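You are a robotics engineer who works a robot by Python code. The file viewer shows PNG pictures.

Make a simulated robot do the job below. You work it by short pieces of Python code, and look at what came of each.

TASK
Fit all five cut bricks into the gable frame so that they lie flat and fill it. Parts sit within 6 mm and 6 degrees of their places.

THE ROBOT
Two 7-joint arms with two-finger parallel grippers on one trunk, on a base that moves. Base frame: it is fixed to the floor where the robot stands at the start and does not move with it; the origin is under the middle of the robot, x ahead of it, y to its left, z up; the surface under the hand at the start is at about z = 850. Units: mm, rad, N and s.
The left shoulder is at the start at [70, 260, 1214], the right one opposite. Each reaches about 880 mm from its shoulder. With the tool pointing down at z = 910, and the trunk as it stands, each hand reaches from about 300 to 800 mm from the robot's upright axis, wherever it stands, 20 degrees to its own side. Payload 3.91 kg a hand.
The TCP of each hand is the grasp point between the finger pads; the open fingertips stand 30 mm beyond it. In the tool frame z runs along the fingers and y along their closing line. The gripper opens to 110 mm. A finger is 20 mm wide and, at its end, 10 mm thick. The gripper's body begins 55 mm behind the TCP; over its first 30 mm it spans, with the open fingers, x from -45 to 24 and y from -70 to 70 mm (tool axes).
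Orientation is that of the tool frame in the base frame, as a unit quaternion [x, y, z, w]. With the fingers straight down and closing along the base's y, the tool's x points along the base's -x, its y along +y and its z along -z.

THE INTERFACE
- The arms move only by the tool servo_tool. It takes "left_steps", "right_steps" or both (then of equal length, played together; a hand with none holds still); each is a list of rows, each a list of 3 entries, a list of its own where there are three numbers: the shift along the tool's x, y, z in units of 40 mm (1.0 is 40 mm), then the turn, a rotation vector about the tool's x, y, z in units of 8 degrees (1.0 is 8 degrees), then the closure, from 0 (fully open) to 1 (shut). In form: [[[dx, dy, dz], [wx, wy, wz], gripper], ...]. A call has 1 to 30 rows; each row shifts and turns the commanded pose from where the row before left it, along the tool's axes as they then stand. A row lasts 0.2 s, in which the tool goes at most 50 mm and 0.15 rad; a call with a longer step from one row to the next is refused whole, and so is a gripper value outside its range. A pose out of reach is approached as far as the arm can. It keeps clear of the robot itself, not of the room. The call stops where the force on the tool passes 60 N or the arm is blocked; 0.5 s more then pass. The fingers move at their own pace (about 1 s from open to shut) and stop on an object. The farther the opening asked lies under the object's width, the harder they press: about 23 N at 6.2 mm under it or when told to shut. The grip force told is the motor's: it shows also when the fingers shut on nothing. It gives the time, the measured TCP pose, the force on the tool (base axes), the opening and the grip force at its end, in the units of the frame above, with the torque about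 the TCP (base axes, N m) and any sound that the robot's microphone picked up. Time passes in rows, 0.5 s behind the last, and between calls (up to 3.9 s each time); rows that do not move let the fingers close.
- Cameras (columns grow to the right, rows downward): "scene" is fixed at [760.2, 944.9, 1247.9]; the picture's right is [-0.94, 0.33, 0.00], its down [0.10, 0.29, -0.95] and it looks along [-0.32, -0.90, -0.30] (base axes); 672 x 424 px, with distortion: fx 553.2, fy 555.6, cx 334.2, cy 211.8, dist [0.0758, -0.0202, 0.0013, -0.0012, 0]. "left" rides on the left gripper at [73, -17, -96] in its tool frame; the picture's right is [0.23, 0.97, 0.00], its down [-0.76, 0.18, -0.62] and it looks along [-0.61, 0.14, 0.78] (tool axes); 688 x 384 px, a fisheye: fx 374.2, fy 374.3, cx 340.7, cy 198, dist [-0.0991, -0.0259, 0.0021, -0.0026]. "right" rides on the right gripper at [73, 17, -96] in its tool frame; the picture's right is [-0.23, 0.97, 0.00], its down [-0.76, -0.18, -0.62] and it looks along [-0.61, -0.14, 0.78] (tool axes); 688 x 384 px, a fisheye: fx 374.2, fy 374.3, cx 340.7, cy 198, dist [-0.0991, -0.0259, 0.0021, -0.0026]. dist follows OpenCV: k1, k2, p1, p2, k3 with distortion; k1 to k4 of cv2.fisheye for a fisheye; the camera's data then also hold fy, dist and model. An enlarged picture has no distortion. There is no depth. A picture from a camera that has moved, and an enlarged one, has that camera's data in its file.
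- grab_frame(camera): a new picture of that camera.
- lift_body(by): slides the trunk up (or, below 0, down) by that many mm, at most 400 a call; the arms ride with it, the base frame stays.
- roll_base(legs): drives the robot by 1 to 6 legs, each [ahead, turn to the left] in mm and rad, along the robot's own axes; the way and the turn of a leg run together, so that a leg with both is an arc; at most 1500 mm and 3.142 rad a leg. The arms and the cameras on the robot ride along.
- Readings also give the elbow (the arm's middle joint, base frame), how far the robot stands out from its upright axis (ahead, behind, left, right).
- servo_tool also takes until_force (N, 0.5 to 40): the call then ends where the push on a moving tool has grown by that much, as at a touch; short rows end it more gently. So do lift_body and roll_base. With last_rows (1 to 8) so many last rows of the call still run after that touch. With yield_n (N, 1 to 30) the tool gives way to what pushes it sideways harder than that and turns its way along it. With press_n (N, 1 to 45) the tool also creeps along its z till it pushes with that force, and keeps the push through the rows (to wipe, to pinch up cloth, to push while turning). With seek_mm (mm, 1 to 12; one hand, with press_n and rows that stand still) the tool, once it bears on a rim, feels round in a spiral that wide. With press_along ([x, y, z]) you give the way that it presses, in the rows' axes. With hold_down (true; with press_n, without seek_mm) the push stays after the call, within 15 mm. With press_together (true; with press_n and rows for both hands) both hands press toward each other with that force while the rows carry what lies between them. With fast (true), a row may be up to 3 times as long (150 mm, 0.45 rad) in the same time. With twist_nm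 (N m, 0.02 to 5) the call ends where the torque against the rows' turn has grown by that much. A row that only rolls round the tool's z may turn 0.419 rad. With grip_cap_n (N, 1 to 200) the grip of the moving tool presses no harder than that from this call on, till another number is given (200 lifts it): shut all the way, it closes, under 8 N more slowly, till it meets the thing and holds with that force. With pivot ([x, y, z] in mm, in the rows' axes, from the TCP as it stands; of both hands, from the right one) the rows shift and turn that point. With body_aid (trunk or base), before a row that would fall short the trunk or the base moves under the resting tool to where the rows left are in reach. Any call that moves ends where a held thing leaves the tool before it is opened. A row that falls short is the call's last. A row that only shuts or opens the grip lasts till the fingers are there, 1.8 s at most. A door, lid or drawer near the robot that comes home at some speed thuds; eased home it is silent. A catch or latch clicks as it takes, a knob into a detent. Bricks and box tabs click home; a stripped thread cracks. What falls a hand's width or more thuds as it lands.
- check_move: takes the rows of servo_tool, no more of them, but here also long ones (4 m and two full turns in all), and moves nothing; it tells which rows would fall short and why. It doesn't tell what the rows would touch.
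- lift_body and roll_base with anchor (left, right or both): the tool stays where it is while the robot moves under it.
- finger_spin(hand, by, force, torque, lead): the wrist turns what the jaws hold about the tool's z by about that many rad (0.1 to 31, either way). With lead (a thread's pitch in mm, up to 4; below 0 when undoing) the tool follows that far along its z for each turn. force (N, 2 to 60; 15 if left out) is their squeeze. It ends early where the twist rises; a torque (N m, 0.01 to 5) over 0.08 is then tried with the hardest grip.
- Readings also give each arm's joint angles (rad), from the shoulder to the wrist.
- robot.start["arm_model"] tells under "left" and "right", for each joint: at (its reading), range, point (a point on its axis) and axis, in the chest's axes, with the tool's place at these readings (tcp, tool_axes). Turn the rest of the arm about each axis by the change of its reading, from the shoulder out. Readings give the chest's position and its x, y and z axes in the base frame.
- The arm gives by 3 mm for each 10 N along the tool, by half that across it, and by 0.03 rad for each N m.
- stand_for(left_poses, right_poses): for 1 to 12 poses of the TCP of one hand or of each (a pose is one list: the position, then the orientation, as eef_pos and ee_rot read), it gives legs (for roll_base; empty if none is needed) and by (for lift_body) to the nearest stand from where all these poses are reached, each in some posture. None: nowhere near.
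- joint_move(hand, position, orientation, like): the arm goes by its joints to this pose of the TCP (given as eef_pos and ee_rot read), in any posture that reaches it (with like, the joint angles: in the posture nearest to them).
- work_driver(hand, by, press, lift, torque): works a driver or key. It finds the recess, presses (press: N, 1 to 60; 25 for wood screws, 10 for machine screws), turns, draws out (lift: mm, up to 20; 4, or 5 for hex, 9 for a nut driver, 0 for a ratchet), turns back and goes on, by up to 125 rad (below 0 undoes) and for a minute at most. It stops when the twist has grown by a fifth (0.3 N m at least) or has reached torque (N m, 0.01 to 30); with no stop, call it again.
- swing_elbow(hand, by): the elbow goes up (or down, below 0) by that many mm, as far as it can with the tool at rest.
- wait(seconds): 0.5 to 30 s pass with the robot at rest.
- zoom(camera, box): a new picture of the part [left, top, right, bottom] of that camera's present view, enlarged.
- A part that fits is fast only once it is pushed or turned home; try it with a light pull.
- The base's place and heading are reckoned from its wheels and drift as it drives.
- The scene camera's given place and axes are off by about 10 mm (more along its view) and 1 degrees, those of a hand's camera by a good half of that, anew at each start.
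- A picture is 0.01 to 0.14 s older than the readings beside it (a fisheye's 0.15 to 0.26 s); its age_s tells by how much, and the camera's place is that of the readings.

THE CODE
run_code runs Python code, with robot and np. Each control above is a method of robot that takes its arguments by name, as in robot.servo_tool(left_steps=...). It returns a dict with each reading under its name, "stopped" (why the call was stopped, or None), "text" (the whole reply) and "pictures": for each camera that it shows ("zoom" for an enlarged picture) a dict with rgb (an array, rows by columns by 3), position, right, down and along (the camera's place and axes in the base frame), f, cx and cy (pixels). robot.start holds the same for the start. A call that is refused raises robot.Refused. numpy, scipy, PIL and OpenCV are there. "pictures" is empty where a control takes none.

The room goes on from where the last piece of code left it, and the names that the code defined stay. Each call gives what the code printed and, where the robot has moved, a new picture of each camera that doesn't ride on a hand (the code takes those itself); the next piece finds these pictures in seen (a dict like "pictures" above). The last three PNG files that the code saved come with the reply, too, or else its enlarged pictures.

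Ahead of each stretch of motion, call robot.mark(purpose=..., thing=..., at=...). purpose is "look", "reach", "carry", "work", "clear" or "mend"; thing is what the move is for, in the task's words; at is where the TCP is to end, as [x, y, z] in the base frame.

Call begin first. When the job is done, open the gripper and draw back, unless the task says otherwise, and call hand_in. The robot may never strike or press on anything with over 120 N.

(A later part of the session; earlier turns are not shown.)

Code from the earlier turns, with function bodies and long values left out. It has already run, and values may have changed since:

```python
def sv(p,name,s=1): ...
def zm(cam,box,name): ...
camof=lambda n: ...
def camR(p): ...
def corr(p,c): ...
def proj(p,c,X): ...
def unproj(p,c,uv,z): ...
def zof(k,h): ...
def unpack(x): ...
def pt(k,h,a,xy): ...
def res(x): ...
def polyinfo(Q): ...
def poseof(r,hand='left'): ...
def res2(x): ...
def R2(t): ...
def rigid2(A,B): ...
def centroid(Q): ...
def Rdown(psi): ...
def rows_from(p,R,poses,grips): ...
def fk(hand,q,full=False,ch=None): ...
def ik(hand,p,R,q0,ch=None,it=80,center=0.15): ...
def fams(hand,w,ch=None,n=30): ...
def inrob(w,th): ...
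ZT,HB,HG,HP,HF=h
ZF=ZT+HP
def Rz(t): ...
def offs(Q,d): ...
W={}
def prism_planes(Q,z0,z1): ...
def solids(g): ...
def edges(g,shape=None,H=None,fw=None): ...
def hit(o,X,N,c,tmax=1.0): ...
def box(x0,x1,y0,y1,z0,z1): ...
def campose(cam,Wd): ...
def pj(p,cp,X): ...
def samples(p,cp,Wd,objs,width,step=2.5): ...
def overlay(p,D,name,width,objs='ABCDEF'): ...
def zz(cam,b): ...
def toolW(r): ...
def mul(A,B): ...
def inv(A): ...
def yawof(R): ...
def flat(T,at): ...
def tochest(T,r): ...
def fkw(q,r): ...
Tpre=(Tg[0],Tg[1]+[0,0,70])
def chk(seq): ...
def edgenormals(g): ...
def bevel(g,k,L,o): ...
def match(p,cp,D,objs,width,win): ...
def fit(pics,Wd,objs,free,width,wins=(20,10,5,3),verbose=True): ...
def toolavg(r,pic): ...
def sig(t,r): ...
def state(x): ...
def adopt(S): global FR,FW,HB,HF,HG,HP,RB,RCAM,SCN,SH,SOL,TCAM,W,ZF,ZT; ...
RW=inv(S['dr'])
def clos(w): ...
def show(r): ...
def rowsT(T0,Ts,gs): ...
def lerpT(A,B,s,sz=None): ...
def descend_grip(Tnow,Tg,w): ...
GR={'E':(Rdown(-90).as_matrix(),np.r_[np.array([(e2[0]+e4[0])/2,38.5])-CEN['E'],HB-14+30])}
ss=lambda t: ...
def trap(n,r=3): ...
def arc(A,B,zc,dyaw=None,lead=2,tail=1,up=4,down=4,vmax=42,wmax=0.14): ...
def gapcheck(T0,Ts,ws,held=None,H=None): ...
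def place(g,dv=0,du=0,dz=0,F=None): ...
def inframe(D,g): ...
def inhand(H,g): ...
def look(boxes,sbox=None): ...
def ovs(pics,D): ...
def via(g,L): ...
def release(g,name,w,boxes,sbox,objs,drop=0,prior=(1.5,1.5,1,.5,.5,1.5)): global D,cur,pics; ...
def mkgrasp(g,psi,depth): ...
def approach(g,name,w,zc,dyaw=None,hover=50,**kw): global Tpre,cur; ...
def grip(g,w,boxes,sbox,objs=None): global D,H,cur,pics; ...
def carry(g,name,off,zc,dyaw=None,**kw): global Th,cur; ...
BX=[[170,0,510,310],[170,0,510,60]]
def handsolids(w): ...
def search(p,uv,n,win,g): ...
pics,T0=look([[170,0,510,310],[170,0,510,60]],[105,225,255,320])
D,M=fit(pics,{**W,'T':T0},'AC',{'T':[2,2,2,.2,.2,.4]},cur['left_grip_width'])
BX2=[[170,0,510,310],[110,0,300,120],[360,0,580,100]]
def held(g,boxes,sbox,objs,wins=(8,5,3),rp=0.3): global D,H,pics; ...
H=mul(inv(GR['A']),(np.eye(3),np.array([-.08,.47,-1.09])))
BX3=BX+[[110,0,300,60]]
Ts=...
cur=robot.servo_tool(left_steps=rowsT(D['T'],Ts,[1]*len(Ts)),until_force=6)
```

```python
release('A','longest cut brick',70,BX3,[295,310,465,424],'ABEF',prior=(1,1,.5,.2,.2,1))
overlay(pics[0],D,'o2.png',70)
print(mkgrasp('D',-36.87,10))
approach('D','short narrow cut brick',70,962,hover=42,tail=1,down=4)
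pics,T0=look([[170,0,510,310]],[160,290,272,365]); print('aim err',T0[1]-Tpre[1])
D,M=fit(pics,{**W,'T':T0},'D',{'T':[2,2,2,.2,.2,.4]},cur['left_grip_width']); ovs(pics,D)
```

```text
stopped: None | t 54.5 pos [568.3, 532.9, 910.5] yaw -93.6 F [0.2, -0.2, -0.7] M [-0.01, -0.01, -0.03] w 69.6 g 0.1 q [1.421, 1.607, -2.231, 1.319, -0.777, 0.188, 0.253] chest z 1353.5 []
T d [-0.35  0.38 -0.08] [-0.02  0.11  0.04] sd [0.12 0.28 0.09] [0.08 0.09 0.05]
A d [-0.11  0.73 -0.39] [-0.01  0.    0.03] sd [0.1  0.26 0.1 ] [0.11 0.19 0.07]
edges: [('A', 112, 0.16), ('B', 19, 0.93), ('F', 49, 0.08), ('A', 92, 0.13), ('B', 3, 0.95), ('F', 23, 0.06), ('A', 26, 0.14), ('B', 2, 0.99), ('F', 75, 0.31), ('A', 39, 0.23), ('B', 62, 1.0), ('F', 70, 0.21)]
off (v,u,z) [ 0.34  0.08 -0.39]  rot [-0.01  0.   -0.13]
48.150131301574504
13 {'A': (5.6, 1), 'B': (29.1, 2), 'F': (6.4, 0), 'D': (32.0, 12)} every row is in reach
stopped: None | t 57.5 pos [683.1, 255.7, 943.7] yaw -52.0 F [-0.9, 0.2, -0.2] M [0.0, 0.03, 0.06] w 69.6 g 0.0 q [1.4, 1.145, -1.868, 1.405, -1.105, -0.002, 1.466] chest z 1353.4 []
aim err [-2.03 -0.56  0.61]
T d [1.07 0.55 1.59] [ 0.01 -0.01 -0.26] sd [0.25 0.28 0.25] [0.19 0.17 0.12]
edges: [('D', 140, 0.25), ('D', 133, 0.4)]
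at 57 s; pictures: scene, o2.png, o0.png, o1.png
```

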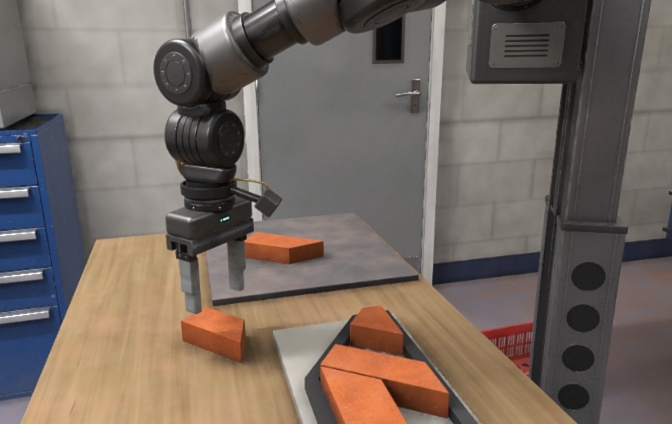

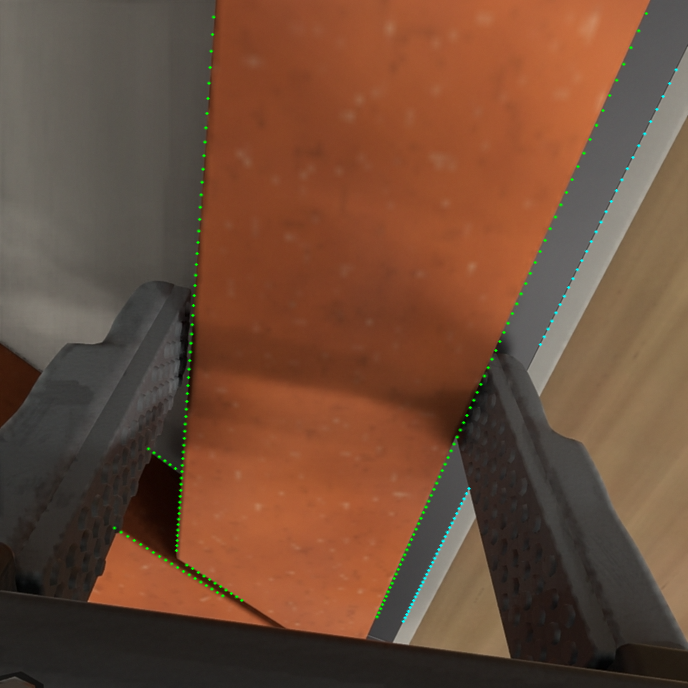

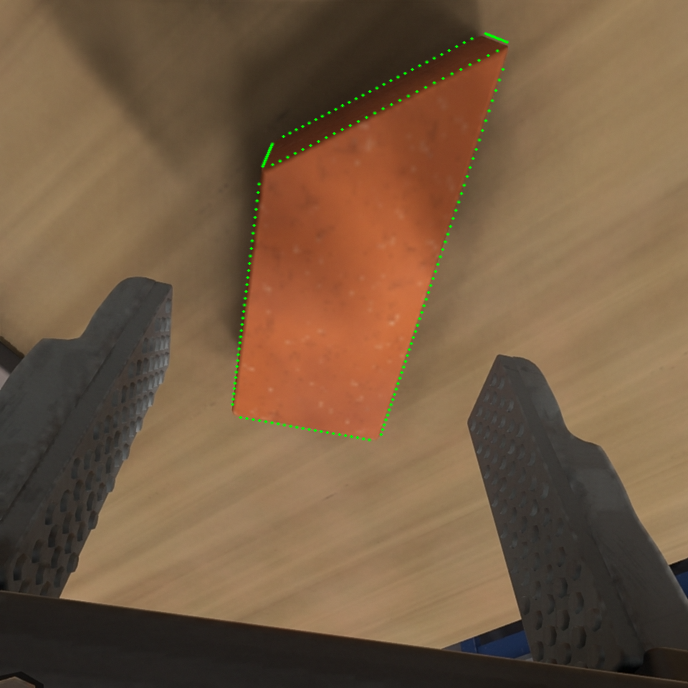

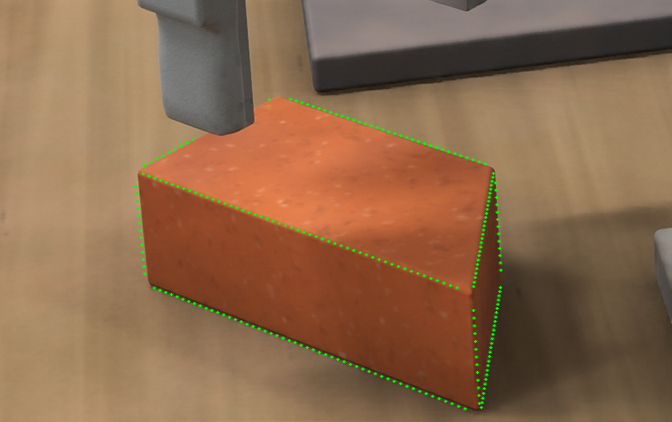

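```python
grip('D',70,BX,[160,290,272,365])
assert 45<cur['left_grip_width']<49
Tnow=D['T']; Ts=[(Tnow[0],Tnow[1]+[0,0,z]) for z in (2,6,10)]
robot.mark(purpose='carry',thing='short narrow cut brick',at=mul(RW,mul(place('D',0,0,11),inv(H)))[1].round().tolist())
cur=robot.servo_tool(left_steps=rowsT(Tnow,Ts,[1]*3)); show(cur)
pics,T0=look(BX,[160,285,272,360])
D,M=fit(pics,{**W,'T':T0,'D':mul(T0,H)},'D',{'T':[1.5,1.5,1,.15,.15,.2],'D':[3,3,5,2,2,2]},cur['left_grip_width'],wins=(20,10,5,3))
H=mul(inv(D['T']),D['D']); print(inhand(H,'D'),D['D'][1]); ovs(pics,D)
```

```text
stopped: None | t 59.9 pos [685.0, 255.7, 899.6] yaw -51.4 F [-0.3, 0.1, 1.3] M [0.09, 0.02, 0.02] w 47.8 g 22.9 q [1.321, 1.084, -1.918, 1.311, -0.993, 0.028, 1.459] chest z 1354.0 []
T d [ 1.32 -0.09  0.09] [ 0.05 -0.01 -0.18] sd [0.16 0.47 0.29] [0.14 0.14 0.18]
D d [-1.   -0.74 -0.08] [0.   0.01 0.07] sd [0.11 0.47 0.25] [0.17 0.2  0.15]
edges: [('D', 94, 0.2), ('D', 61, 0.12), ('D', 105, 0.2)]
in hand vs plan [-0.77  0.36  0.99] [-0.01 -0.06 -0.08]
stopped: None | t 60.9 pos [683.2, 256.2, 909.9] yaw -51.4 F [0.8, -0.1, -3.1] M [0.03, 0.03, 0.0] w 47.8 g 23.0 q [1.342, 1.101, -1.911, 1.339, -1.018, 0.019, 1.464] chest z 1354.1 []
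T d [ 0.81  0.1  -1.14] [ 0.04  0.   -0.06] sd [0.19 0.86 0.49] [0.14 0.15 0.16]
D d [ 0.78  0.05 -1.24] [-0.24  0.09 -0.14] sd [0.16 0.9  0.49] [0.22 0.29 0.15]
edges: [('D', 94, 0.17), ('D', 61, 0.15), ('D', 100, 0.25)]
in hand vs plan [-0.78  0.26  0.88] [-0.31 -0.06 -0.16] [687.21 248.94 858.46]
at 61 s; pictures: scene, o0.png, o1.png, o2.png
```

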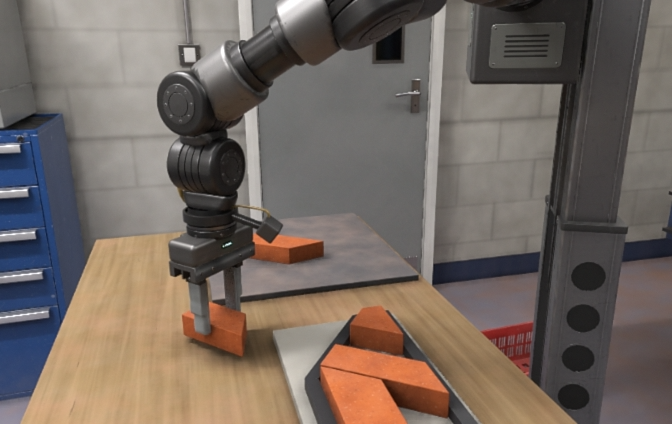

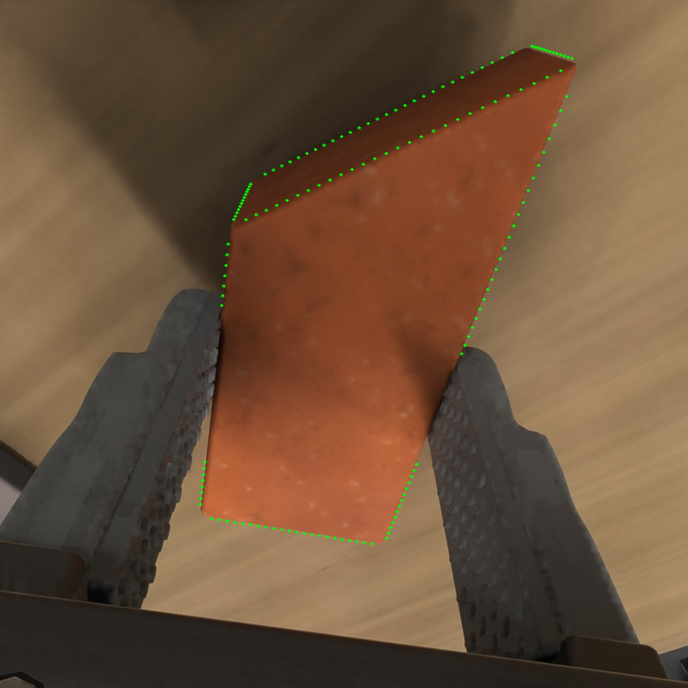

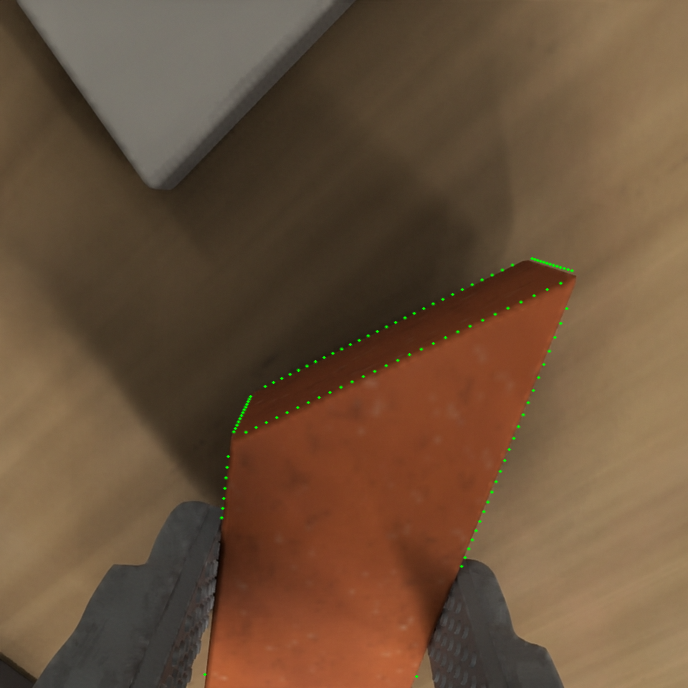

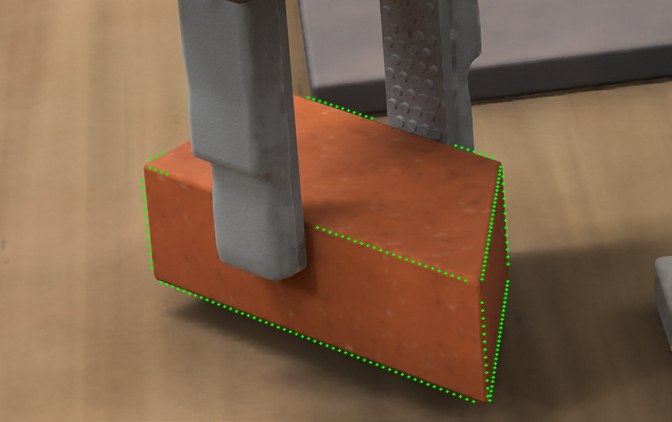

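```python
carry('D','short narrow cut brick',(0,0,HB+7),961,lead=1,tail=1,up=6,down=3,vmax=27)
if not cur['stopped']: held('D',BX,[295,280,465,390],'ABDEF')
```

```text
14 {'A': (38.6, 6), 'F': (24.8, 13), 'B': (7.0, 13), 'E': (7.0, 13)}
every row is in reach
stopped: None | t 64.2 pos [509.3, 399.1, 953.7] yaw -40.2 F [0.9, -0.5, -2.1] M [-0.04, 0.01, -0.01] w 47.8 g 23.1 q [1.286, 1.703, -1.883, 1.936, -0.998, -0.168, 1.574] chest z 1354.1 []
tool vs reading [ 0.8   0.32 -0.77]
T d [-0.04  0.05  0.01] [-0.02 -0.02  0.01] sd [0.13 0.2  0.16] [0.12 0.11 0.04]
D d [-0.08  0.19  0.1 ] [0.08 0.01 0.1 ] sd [0.09 0.17 0.11] [0.17 0.2  0.13]
edges: [('A', 32, 0.64), ('B', 30, 0.2), ('D', 72, 0.39), ('E', 24, 0.3), ('F', 59, 0.33), ('A', 32, 0.35), ('B', 30, 0.24), ('D', 40, 0.39), ('E', 24, 0.4), ('F', 73, 0.37), ('A', 12, 0.56), ('B', 73, 0.48), ('D', 111, 0.18), ('E', 4, 0.21), ('F', 81, 0.17)]
in hand vs plan [-0.85  0.42  0.97] [-0.21 -0.02 -0.06]
off (v,u,z) [ 1.35  0.99 39.66]  rot [ 0.08  0.06 -0.04]
at 64 s; pictures: scene, o0.png, o1.png, o2.png
```

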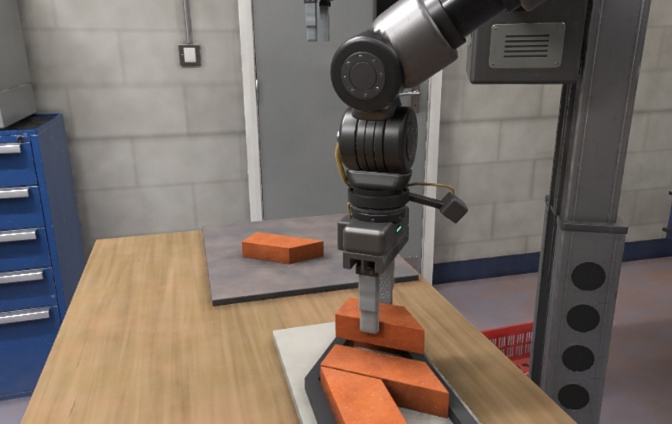

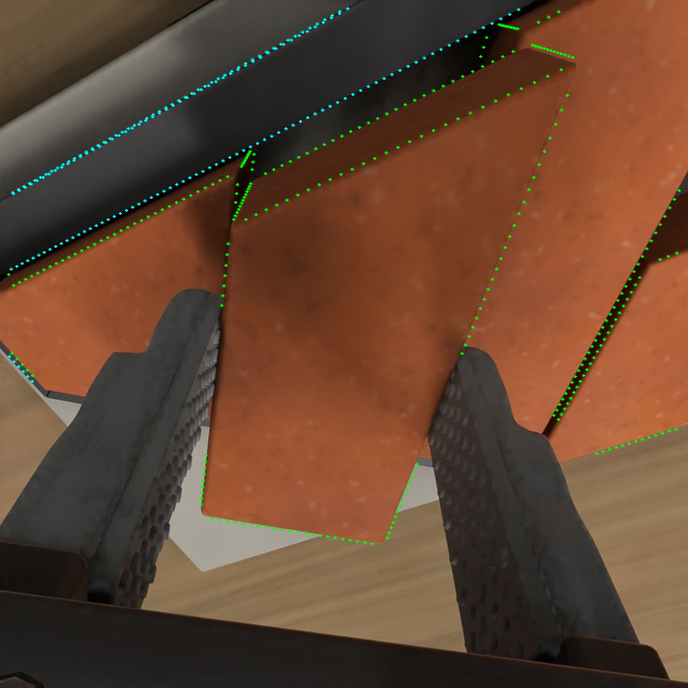

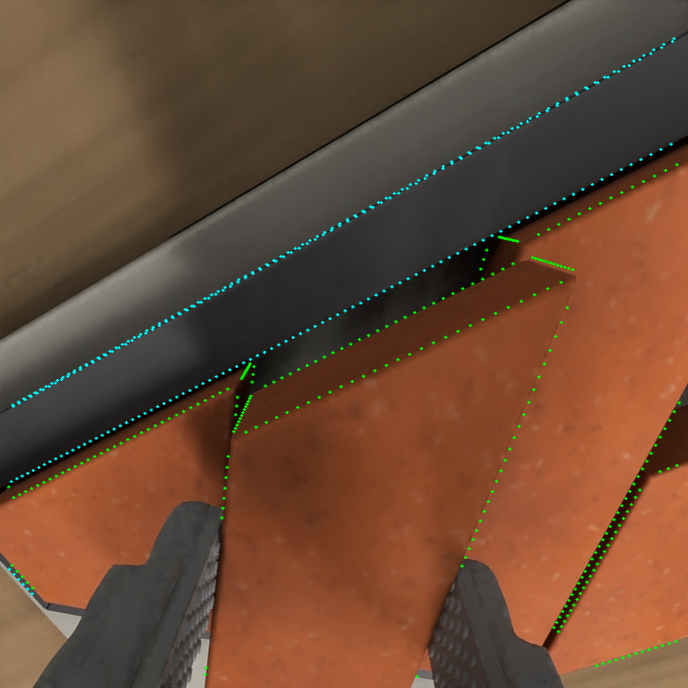

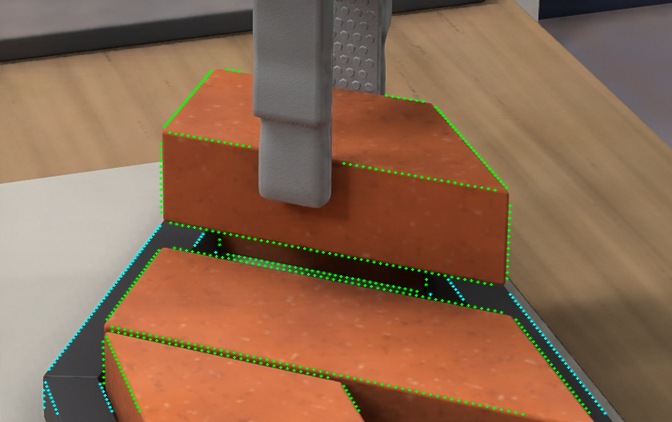

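```python
Ts=via('D',[(.3,.4,37),(.1,.2,33.5),(.1,.2,30),(.1,.2,25.5),(.1,.3,21),(.1,.4,17),(.1,.4,14),(.1,.4,12.0)])
cur=robot.servo_tool(left_steps=rowsT(D['T'],Ts,[1]*len(Ts)),until_force=4); show(cur)
held('D',BX,[295,285,465,395],'ABDEF')
print('tips above neighbours',D['T'][1][2]-30-ZF-HB)
```

```text
stopped: None | t 66.4 pos [508.4, 400.9, 926.2] yaw -40.2 F [-0.8, 0.1, -2.2] M [-0.02, -0.01, -0.01] w 47.8 g 23.3 q [1.234, 1.658, -1.948, 1.892, -0.88, -0.182, 1.56] chest z 1354.1 []
tool vs reading [ 1.08 -2.33  1.36]
T d [ 0.39  1.29 -1.61] [ 0.07  0.05 -0.  ] sd [0.09 0.22 0.18] [0.14 0.12 0.05]
D d [ 0.06  1.58 -1.64] [-0.16 -0.11  0.1 ] sd [0.12 0.21 0.15] [0.22 0.24 0.14]
edges: [('A', 21, 0.72), ('B', 19, 0.27), ('D', 56, 0.37), ('E', 13, 0.27), ('F', 35, 0.1), ('A', 14, 1.35), ('B', 16, 0.43), ('D', 28, 0.13), ('E', 13, 0.31), ('F', 42, 0.11), ('A', 17, 0.64), ('B', 73, 0.56), ('D', 51, 0.22), ('E', 1, 0.17), ('F', 90, 0.1)]
in hand vs plan [-1.15  0.63  0.94] [-0.44 -0.2   0.04]
off (v,u,z) [-0.41  0.53 12.14]  rot [-0.15  0.05  0.04]
tips above neighbours 1.1932767771103663
at 66 s; pictures: scene, o0.png, o1.png, o2.png
```

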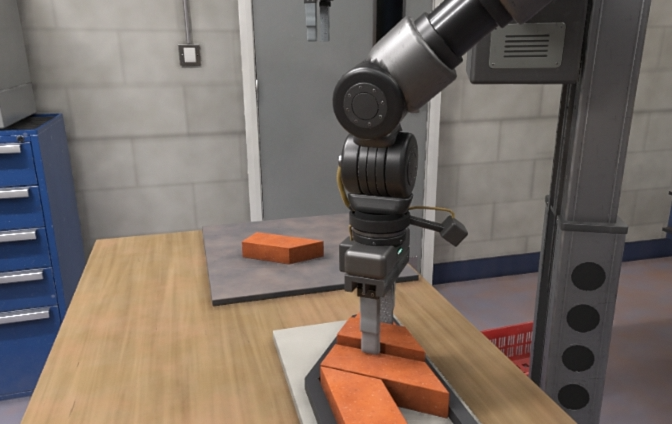

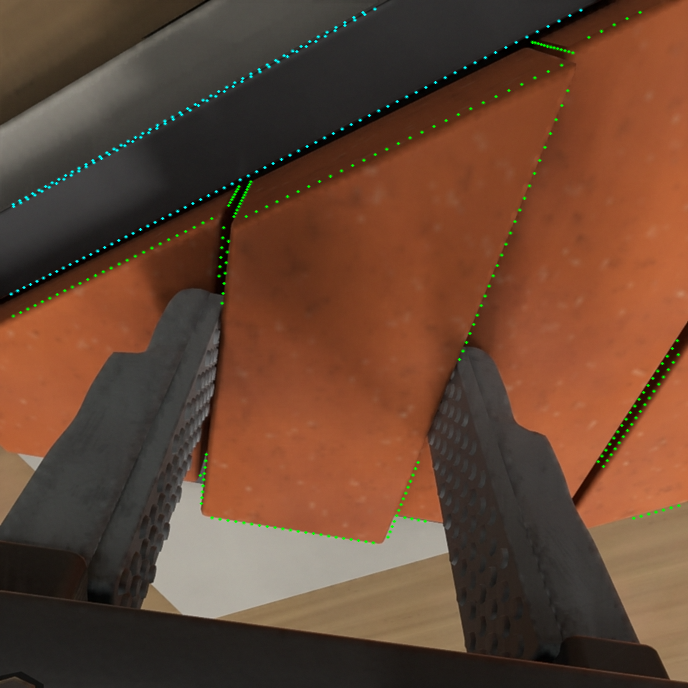

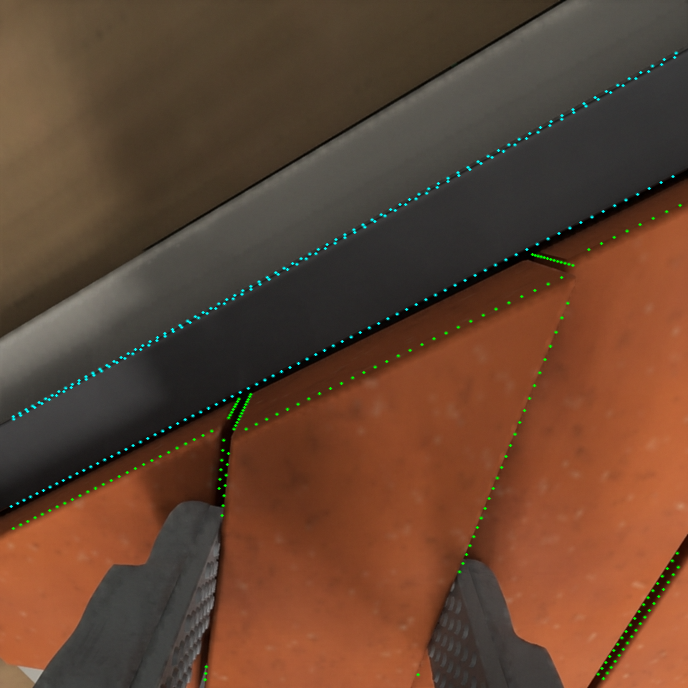

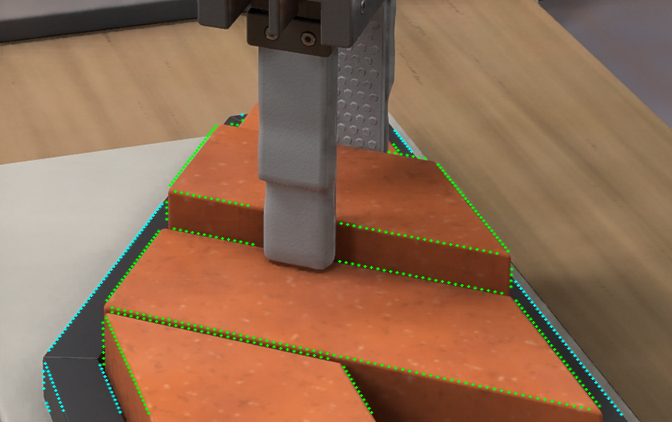

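```python
release('D','short narrow cut brick',58,BX,[295,285,465,395],'ABDEF',prior=(1,1,1,.5,.5,1))
sv(pics[0],'o0.png'); sv(pics[2],'o1.png'); overlay(pics[2],D,'o2.png',58)
```

```text
stopped: None | t 67.1 pos [508.4, 399.2, 925.7] yaw -40.3 F [-0.6, 0.2, 0.4] M [0.0, -0.02, 0.02] w 57.4 g 0.0 q [1.232, 1.656, -1.948, 1.892, -0.88, -0.182, 1.562] chest z 1354.1 []
T d [-1.08  1.78  1.4 ] [ 0.1   0.05 -0.27] sd [0.14 0.18 0.19] [0.15 0.18 0.06]
D d [0.62 1.8  0.35] [0.09 0.14 0.22] sd [0.14 0.2  0.15] [0.31 0.35 0.19]
edges: [('A', 15, 0.22), ('B', 7, 0.39), ('D', 33, 0.18), ('E', 38, 0.48), ('F', 58, 0.82), ('A', 12, 0.08), ('D', 14, 0.13), ('E', 36, 0.67), ('F', 61, 0.85), ('A', 16, 0.74), ('B', 59, 0.49), ('D', 53, 0.29), ('E', 27, 0.84), ('F', 147, 0.07)]
off (v,u,z) [0.07 2.37 0.35]  rot [0.08 0.15 0.26]
at 67 s; pictures: scene, o0.png, o1.png, o2.png
```

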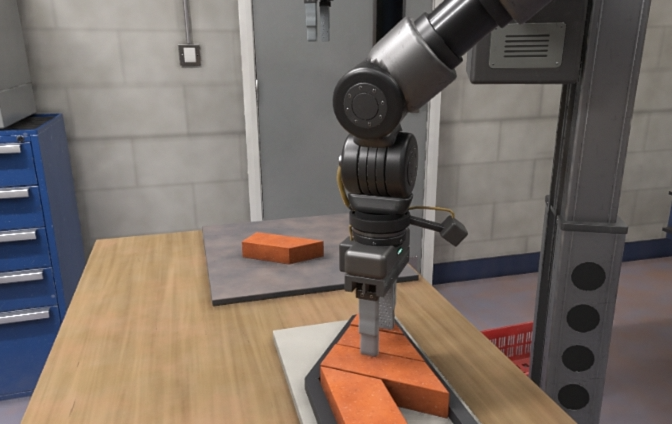

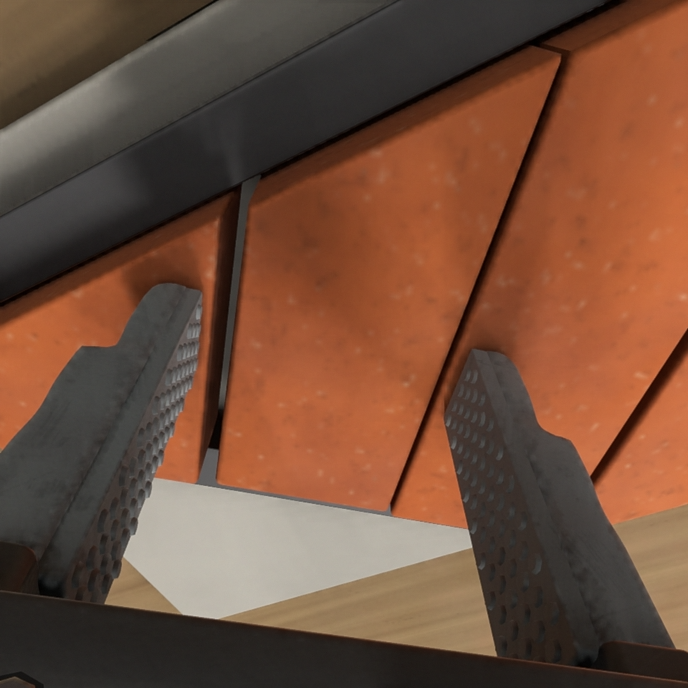

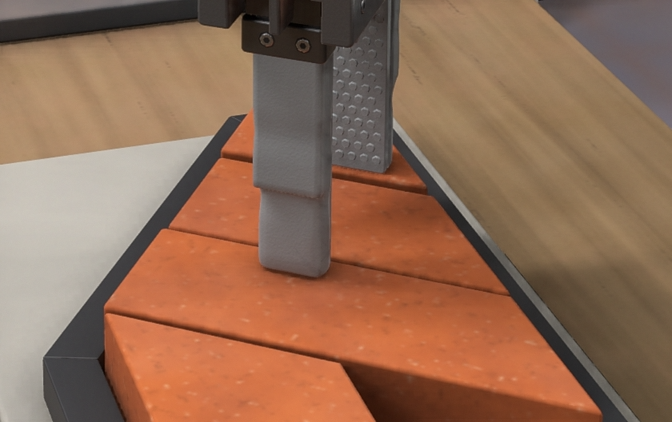

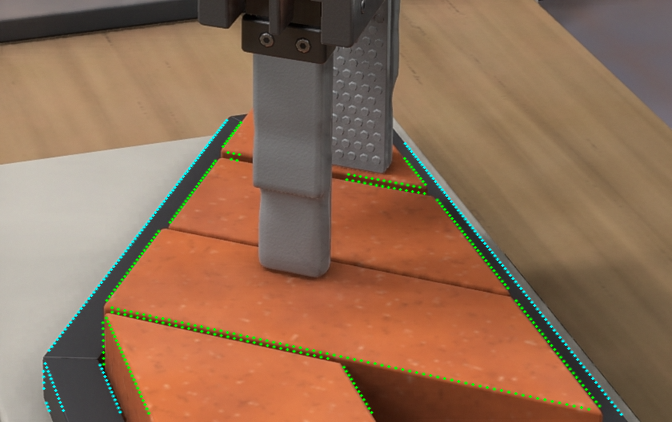

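```python
print(mkgrasp('C',-90,10))
D['T']=mul(inv(RW),toolavg(cur,pics[0]))
approach('C','last cut brick',80,966,dyaw=-180,hover=42,lead=1,tail=0,up=3,down=4,wmax=0.146)
pics,T0=look(BX,[225,200,345,280]); print('aim err',T0[1]-Tpre[1])
D,M=fit(pics,{**W,'T':T0},'C',{'T':[2,2,2,.2,.2,.4]},cur['left_grip_width']); ovs(pics[:2],D)
ps=[zz('scene',[305,335,460,424])]
D2,M=fit(ps,D,'ABDEF',{'F':[1,1,.1,.02,.02,.5],'A':[1,1,.1,.02,.02,.5],'B':[1,1,.1,.02,.02,.5]},80,wins=(5,3)); overlay(ps[0],D,'o2.png',80)
```

```text
58.10000000000001
26 {'A': (38.6, 0), 'B': (4.8, 0), 'D': (4.8, 0), 'E': (4.7, 0), 'F': (22.5, 0), 'C': (32.0, 25)} every row is in reach
stopped: None | t 72.7 pos [542.6, 0.6, 957.1] yaw 139.0 F [0.8, -0.2, -0.5] M [0.01, 0.04, 0.0] w 80.0 g 0.0 q [1.468, 0.672, -1.918, 1.854, -1.199, -0.187, -0.595] chest z 1353.9 []
aim err [ 1.48 -0.06  1.42]
T d [-0.42  0.97  0.67] [0.06 0.01 0.47] sd [0.24 0.23 0.15] [0.17 0.17 0.07]
edges: [('C', 125, 0.13), ('C', 116, 0.14), ('C', 159, 0.23)]
F d [-0.01  0.09  0.02] [ 0.    0.   -0.01] sd [0.2  0.24 0.09] [0.02 0.02 0.06]
A d [ 0.17  0.65 -0.01] [ 0.   -0.    0.11] sd [0.14 0.28 0.1 ] [0.02 0.02 0.14]
B d [0.38 0.62 0.01] [-0.   -0.    0.31] sd [0.17 0.21 0.1 ] [0.02 0.02 0.19]
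edges: [('A', 61, 0.2), ('B', 91, 0.44), ('D', 61, 0.93), ('E', 23, 0.51), ('F', 190, 0.05)]
at 73 s; pictures: scene, o0.png, o1.png, o2.png
```

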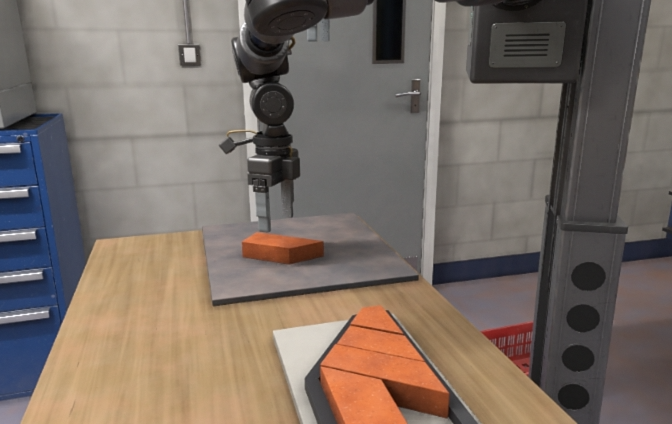

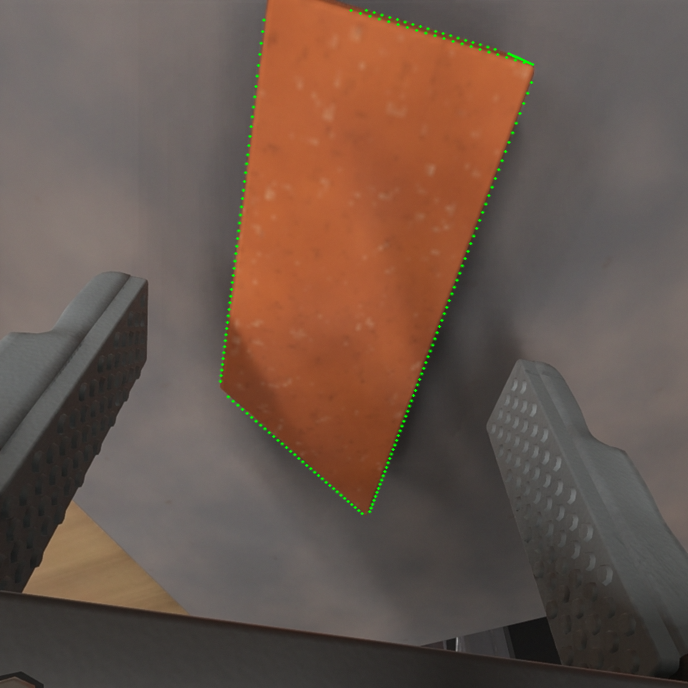

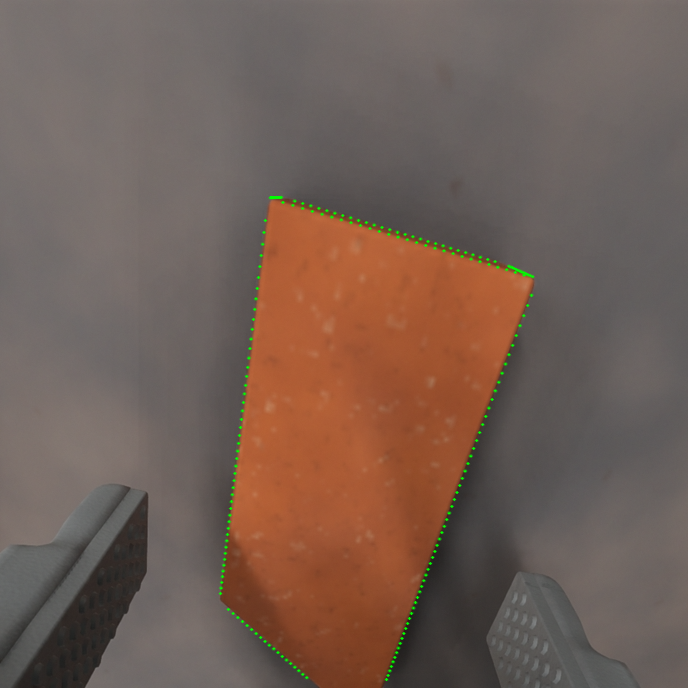

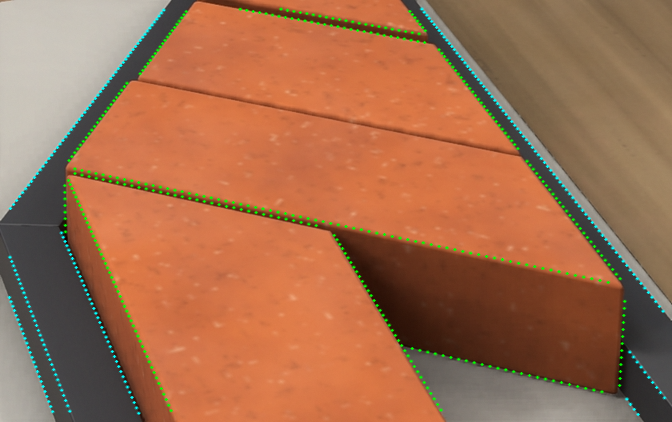

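```python
grip('C',80,BX,[225,200,345,280])
assert 55<cur['left_grip_width']<59
Hc=H
carry('C','last cut brick',(0.3,0,HB+7),966,dyaw=127,lead=3,tail=1,up=8,down=4,vmax=31)
if not cur['stopped']: held('C',BX3,[305,310,480,424],'ABCEF')
```

```text
stopped: None | t 75.1 pos [541.3, 0.5, 910.5] yaw 138.5 F [0.0, 0.1, 1.2] M [0.02, 0.02, 0.04] w 57.6 g 23.1 q [1.372, 0.653, -1.934, 1.766, -1.117, -0.248, -0.677] chest z 1353.9 []
T d [-0.29  0.12  0.36] [-0.12 -0.12 -0.12] sd [0.21 0.58 0.25] [0.13 0.13 0.24]
C d [-0.24 -0.16  0.07] [ 0.03  0.04 -0.14] sd [0.2  0.59 0.22] [0.17 0.13 0.24]
edges: [('C', 135, 0.16), ('C', 100, 0.22), ('C', 143, 0.18)]
in hand vs plan [-0.2  -0.69  1.83] [-0.53  0.17  0.47]
25 {'F': (24.8, 24), 'E': (21.6, 13), 'D': (20.1, 21), 'B': (7.0, 24), 'A': (7.0, 24)}
every row is in reach
stopped: None | t 81.3 pos [509.0, 561.0, 951.1] yaw -94.1 F [-0.1, -0.8, -4.5] M [-0.04, 0.01, 0.0] w 57.6 g 22.7 q [1.45, 1.847, -2.059, 1.499, -0.972, 0.061, 0.129] chest z 1354.7 []
tool vs reading [ 1.83  0.21 -0.37]
T d [-0.18 -0.07 -0.07] [ 0.06 -0.1  -0.03] sd [0.19 0.19 0.15] [0.13 0.11 0.04]
C d [0.11 1.32 1.08] [-0.11  0.12 -0.03] sd [0.2  0.2  0.29] [0.26 0.29 0.1 ]
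edges: [('A', 18, 0.15), ('B', 6, 0.12), ('C', 35, 0.2), ('F', 67, 0.15), ('A', 18, 0.14), ('C', 30, 0.14), ('F', 93, 0.09), ('C', 20, 0.11), ('F', 39, 0.07), ('A', 39, 0.95), ('B', 22, 0.55), ('C', 36, 0.35), ('E', 20, 1.02), ('F', 116, 0.09)]
in hand vs plan [-0.11  0.68  2.96] [-0.71  0.38  0.46]
off (v,u,z) [-0.37  1.7  39.97]  rot [ 0.18  0.46 -0.03]
at 81 s; pictures: scene, o0.png, o1.png, o2.png
```

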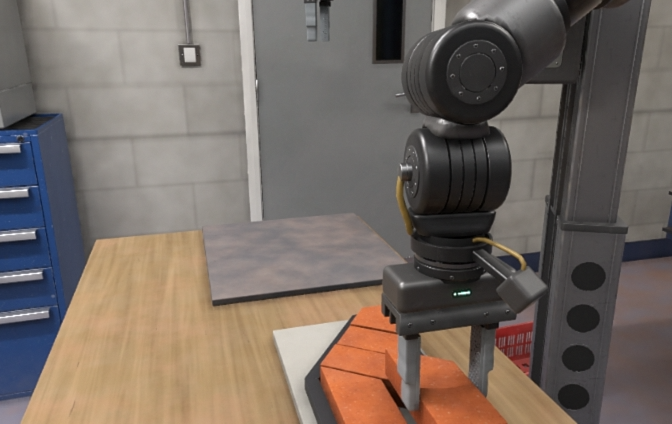

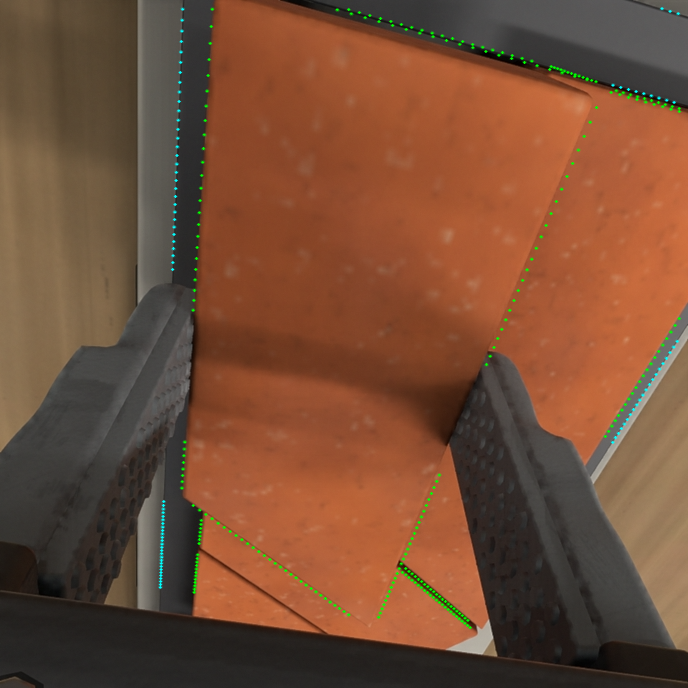

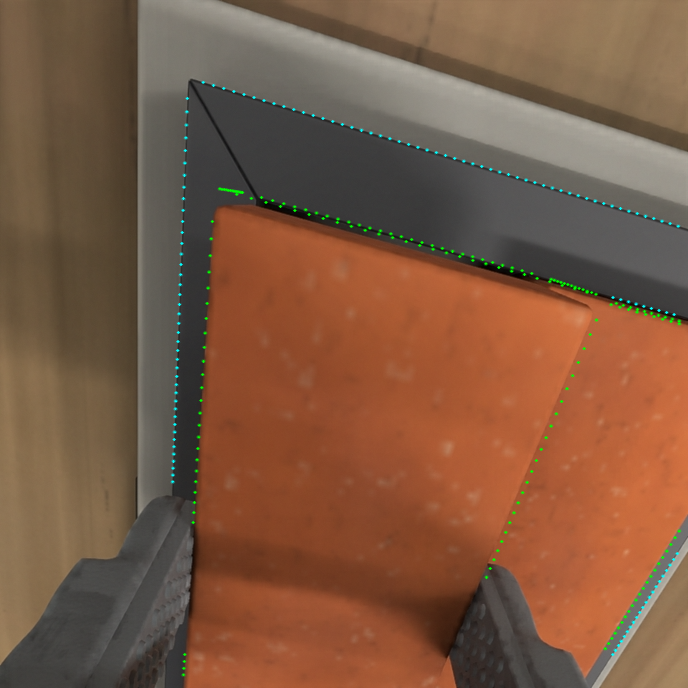

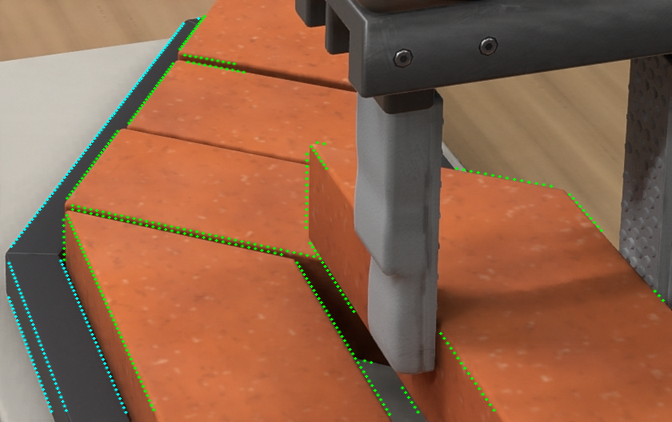

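```python
H=Hc; D['C']=mul(D['T'],H); print(inframe(D,'C'))
D3,M=fit(pics,D,'ABCEF',{'T':[.5,.5,.5,.1,.1,.1],'C':[.4,.4,.4,.3,.2,.2],'A':[.5,.5,.1,.02,.02,.2],'B':[.5,.5,.1,.02,.02,.2]},57.6,wins=(3,3))
print(inframe(D3,'C'),inhand(mul(inv(D3['T']),D3['C']),'C')); print(inframe(D3,'A')); print(inframe(D3,'B'))
ovs([pics[0],pics[1],pics[-1]],D)
```

```text
off (v,u,z) [-0.48  0.36 38.81]  rot [ 0.37  0.25 -0.02]
T d [-0.04 -0.04 -0.01] [ 0.03 -0.03  0.01] sd [0.15 0.11 0.14] [0.08 0.08 0.04]
C d [0.01 0.   0.53] [ 0.1   0.09 -0.06] sd [0.14 0.08 0.19] [0.14 0.19 0.08]
A d [ 0.15  0.69 -0.04] [-0.   -0.    0.08] sd [0.1  0.1  0.08] [0.02 0.02 0.11]
B d [ 0.52  0.36 -0.03] [-0.    0.    0.05] sd [0.17 0.2  0.1 ] [0.02 0.02 0.18]
edges: [('A', 45, 0.3), ('B', 24, 0.12), ('C', 61, 0.2), ('F', 100, 0.26), ('A', 27, 0.19), ('C', 67, 0.22), ('F', 133, 0.16), ('C', 21, 0.21), ('F', 40, 0.08), ('A', 53, 0.23), ('B', 36, 0.27), ('C', 37, 1.38), ('E', 20, 1.02), ('F', 117, 0.09)]
off (v,u,z) [-0.47  0.36 39.34]  rot [ 0.45  0.35 -0.08] in hand vs plan [-0.18 -0.65  2.37] [-0.47  0.3   0.4 ]
off (v,u,z) [ 0.43  0.78 -0.04]  rot [-0.   -0.   -0.06]
off (v,u,z) [ 0.53  0.27 -0.03]  rot [-0.    0.    0.18]
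at 81 s; pictures: o0.png, o1.png, o2.png
```

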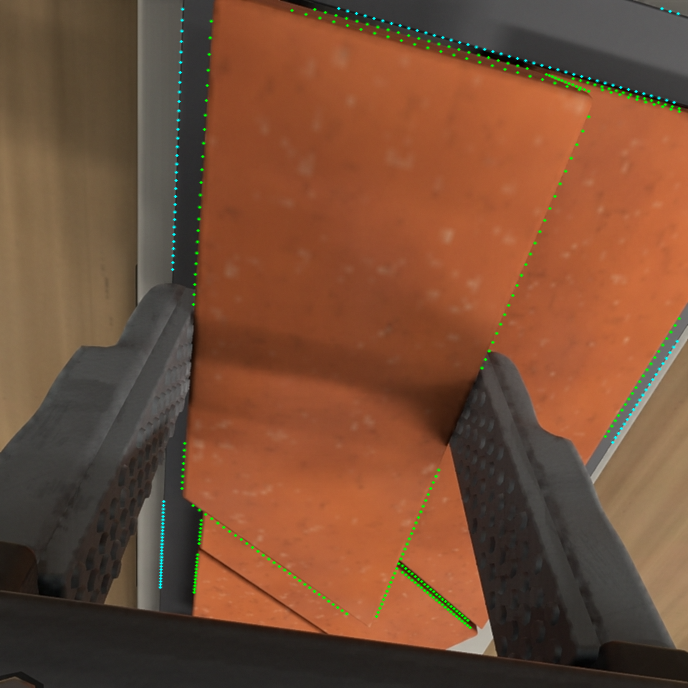

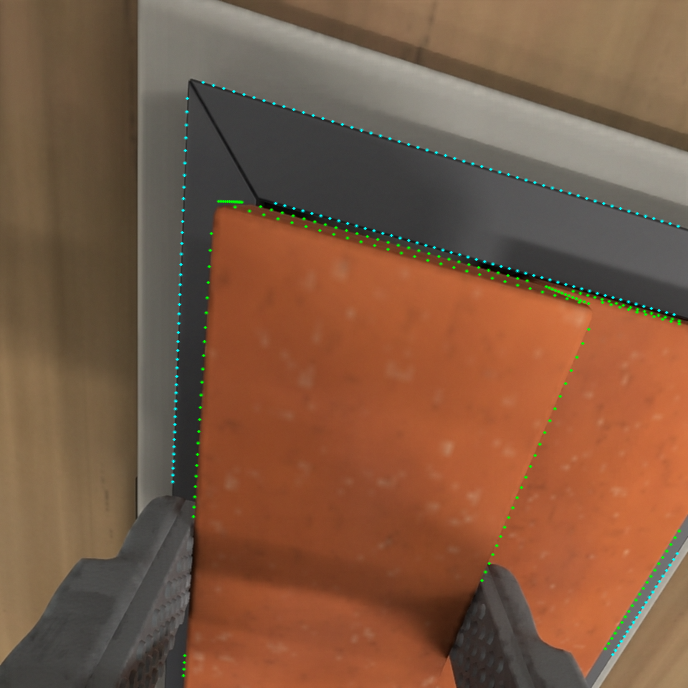

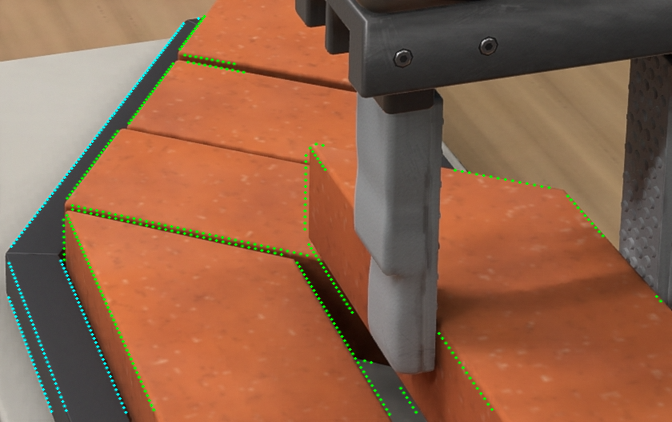

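```python
for g in 'AB': W[g]=D3[g]
zend=ZF+HB+30+0.7-mul(place('C'),inv(H))[1][2]; print(zend)
Ts=via('C',[(.1,.6,36.5),(.3,.6,33),(.3,.6,29.5),(.4,.4,25),(.6,0,20.5),(.6,-.2,17),(.6,-.2,14.3),(.6,-.2,zend)])
cur=robot.servo_tool(left_steps=rowsT(D['T'],Ts,[1]*len(Ts)),until_force=4); show(cur)
pics,T0=look(BX3,[305,310,480,424]); T0=Ts[-1]
D,M=fit(pics,{**W,'T':T0,'C':mul(T0,H)},'ABF',{'T':[1,1,1,.15,.15,.3]},57.6,wins=(8,5,3))
D['C']=mul(D['T'],H); print(inframe(D,'C')); print('tips above neighbours',D['T'][1][2]-30-ZF-HB)
ovs([pics[0],pics[1],pics[-1]],D)
```

```text
12.531008795583944
stopped: None | t 83.3 pos [510.2, 558.0, 927.4] yaw -93.9 F [0.1, 0.1, -4.2] M [-0.01, -0.02, 0.0] w 57.6 g 22.7 q [1.45, 1.798, -2.182, 1.459, -0.845, 0.099, 0.152] chest z 1354.7 []
T d [-0.92 -0.58  1.56] [ 0.1   0.08 -0.04] sd [0.17 0.12 0.18] [0.12 0.14 0.05]
edges: [('A', 27, 0.4), ('B', 21, 0.78), ('F', 45, 0.11), ('A', 17, 2.72), ('F', 91, 0.24), ('F', 30, 0.1), ('A', 18, 0.39), ('B', 32, 0.27), ('F', 136, 0.12)]
off (v,u,z) [-0.34 -0.77 14.09]  rot [ 0.09  0.08 -0.04]
tips above neighbours 2.264967536095508
at 83 s; pictures: scene, o0.png, o1.png, o2.png
```

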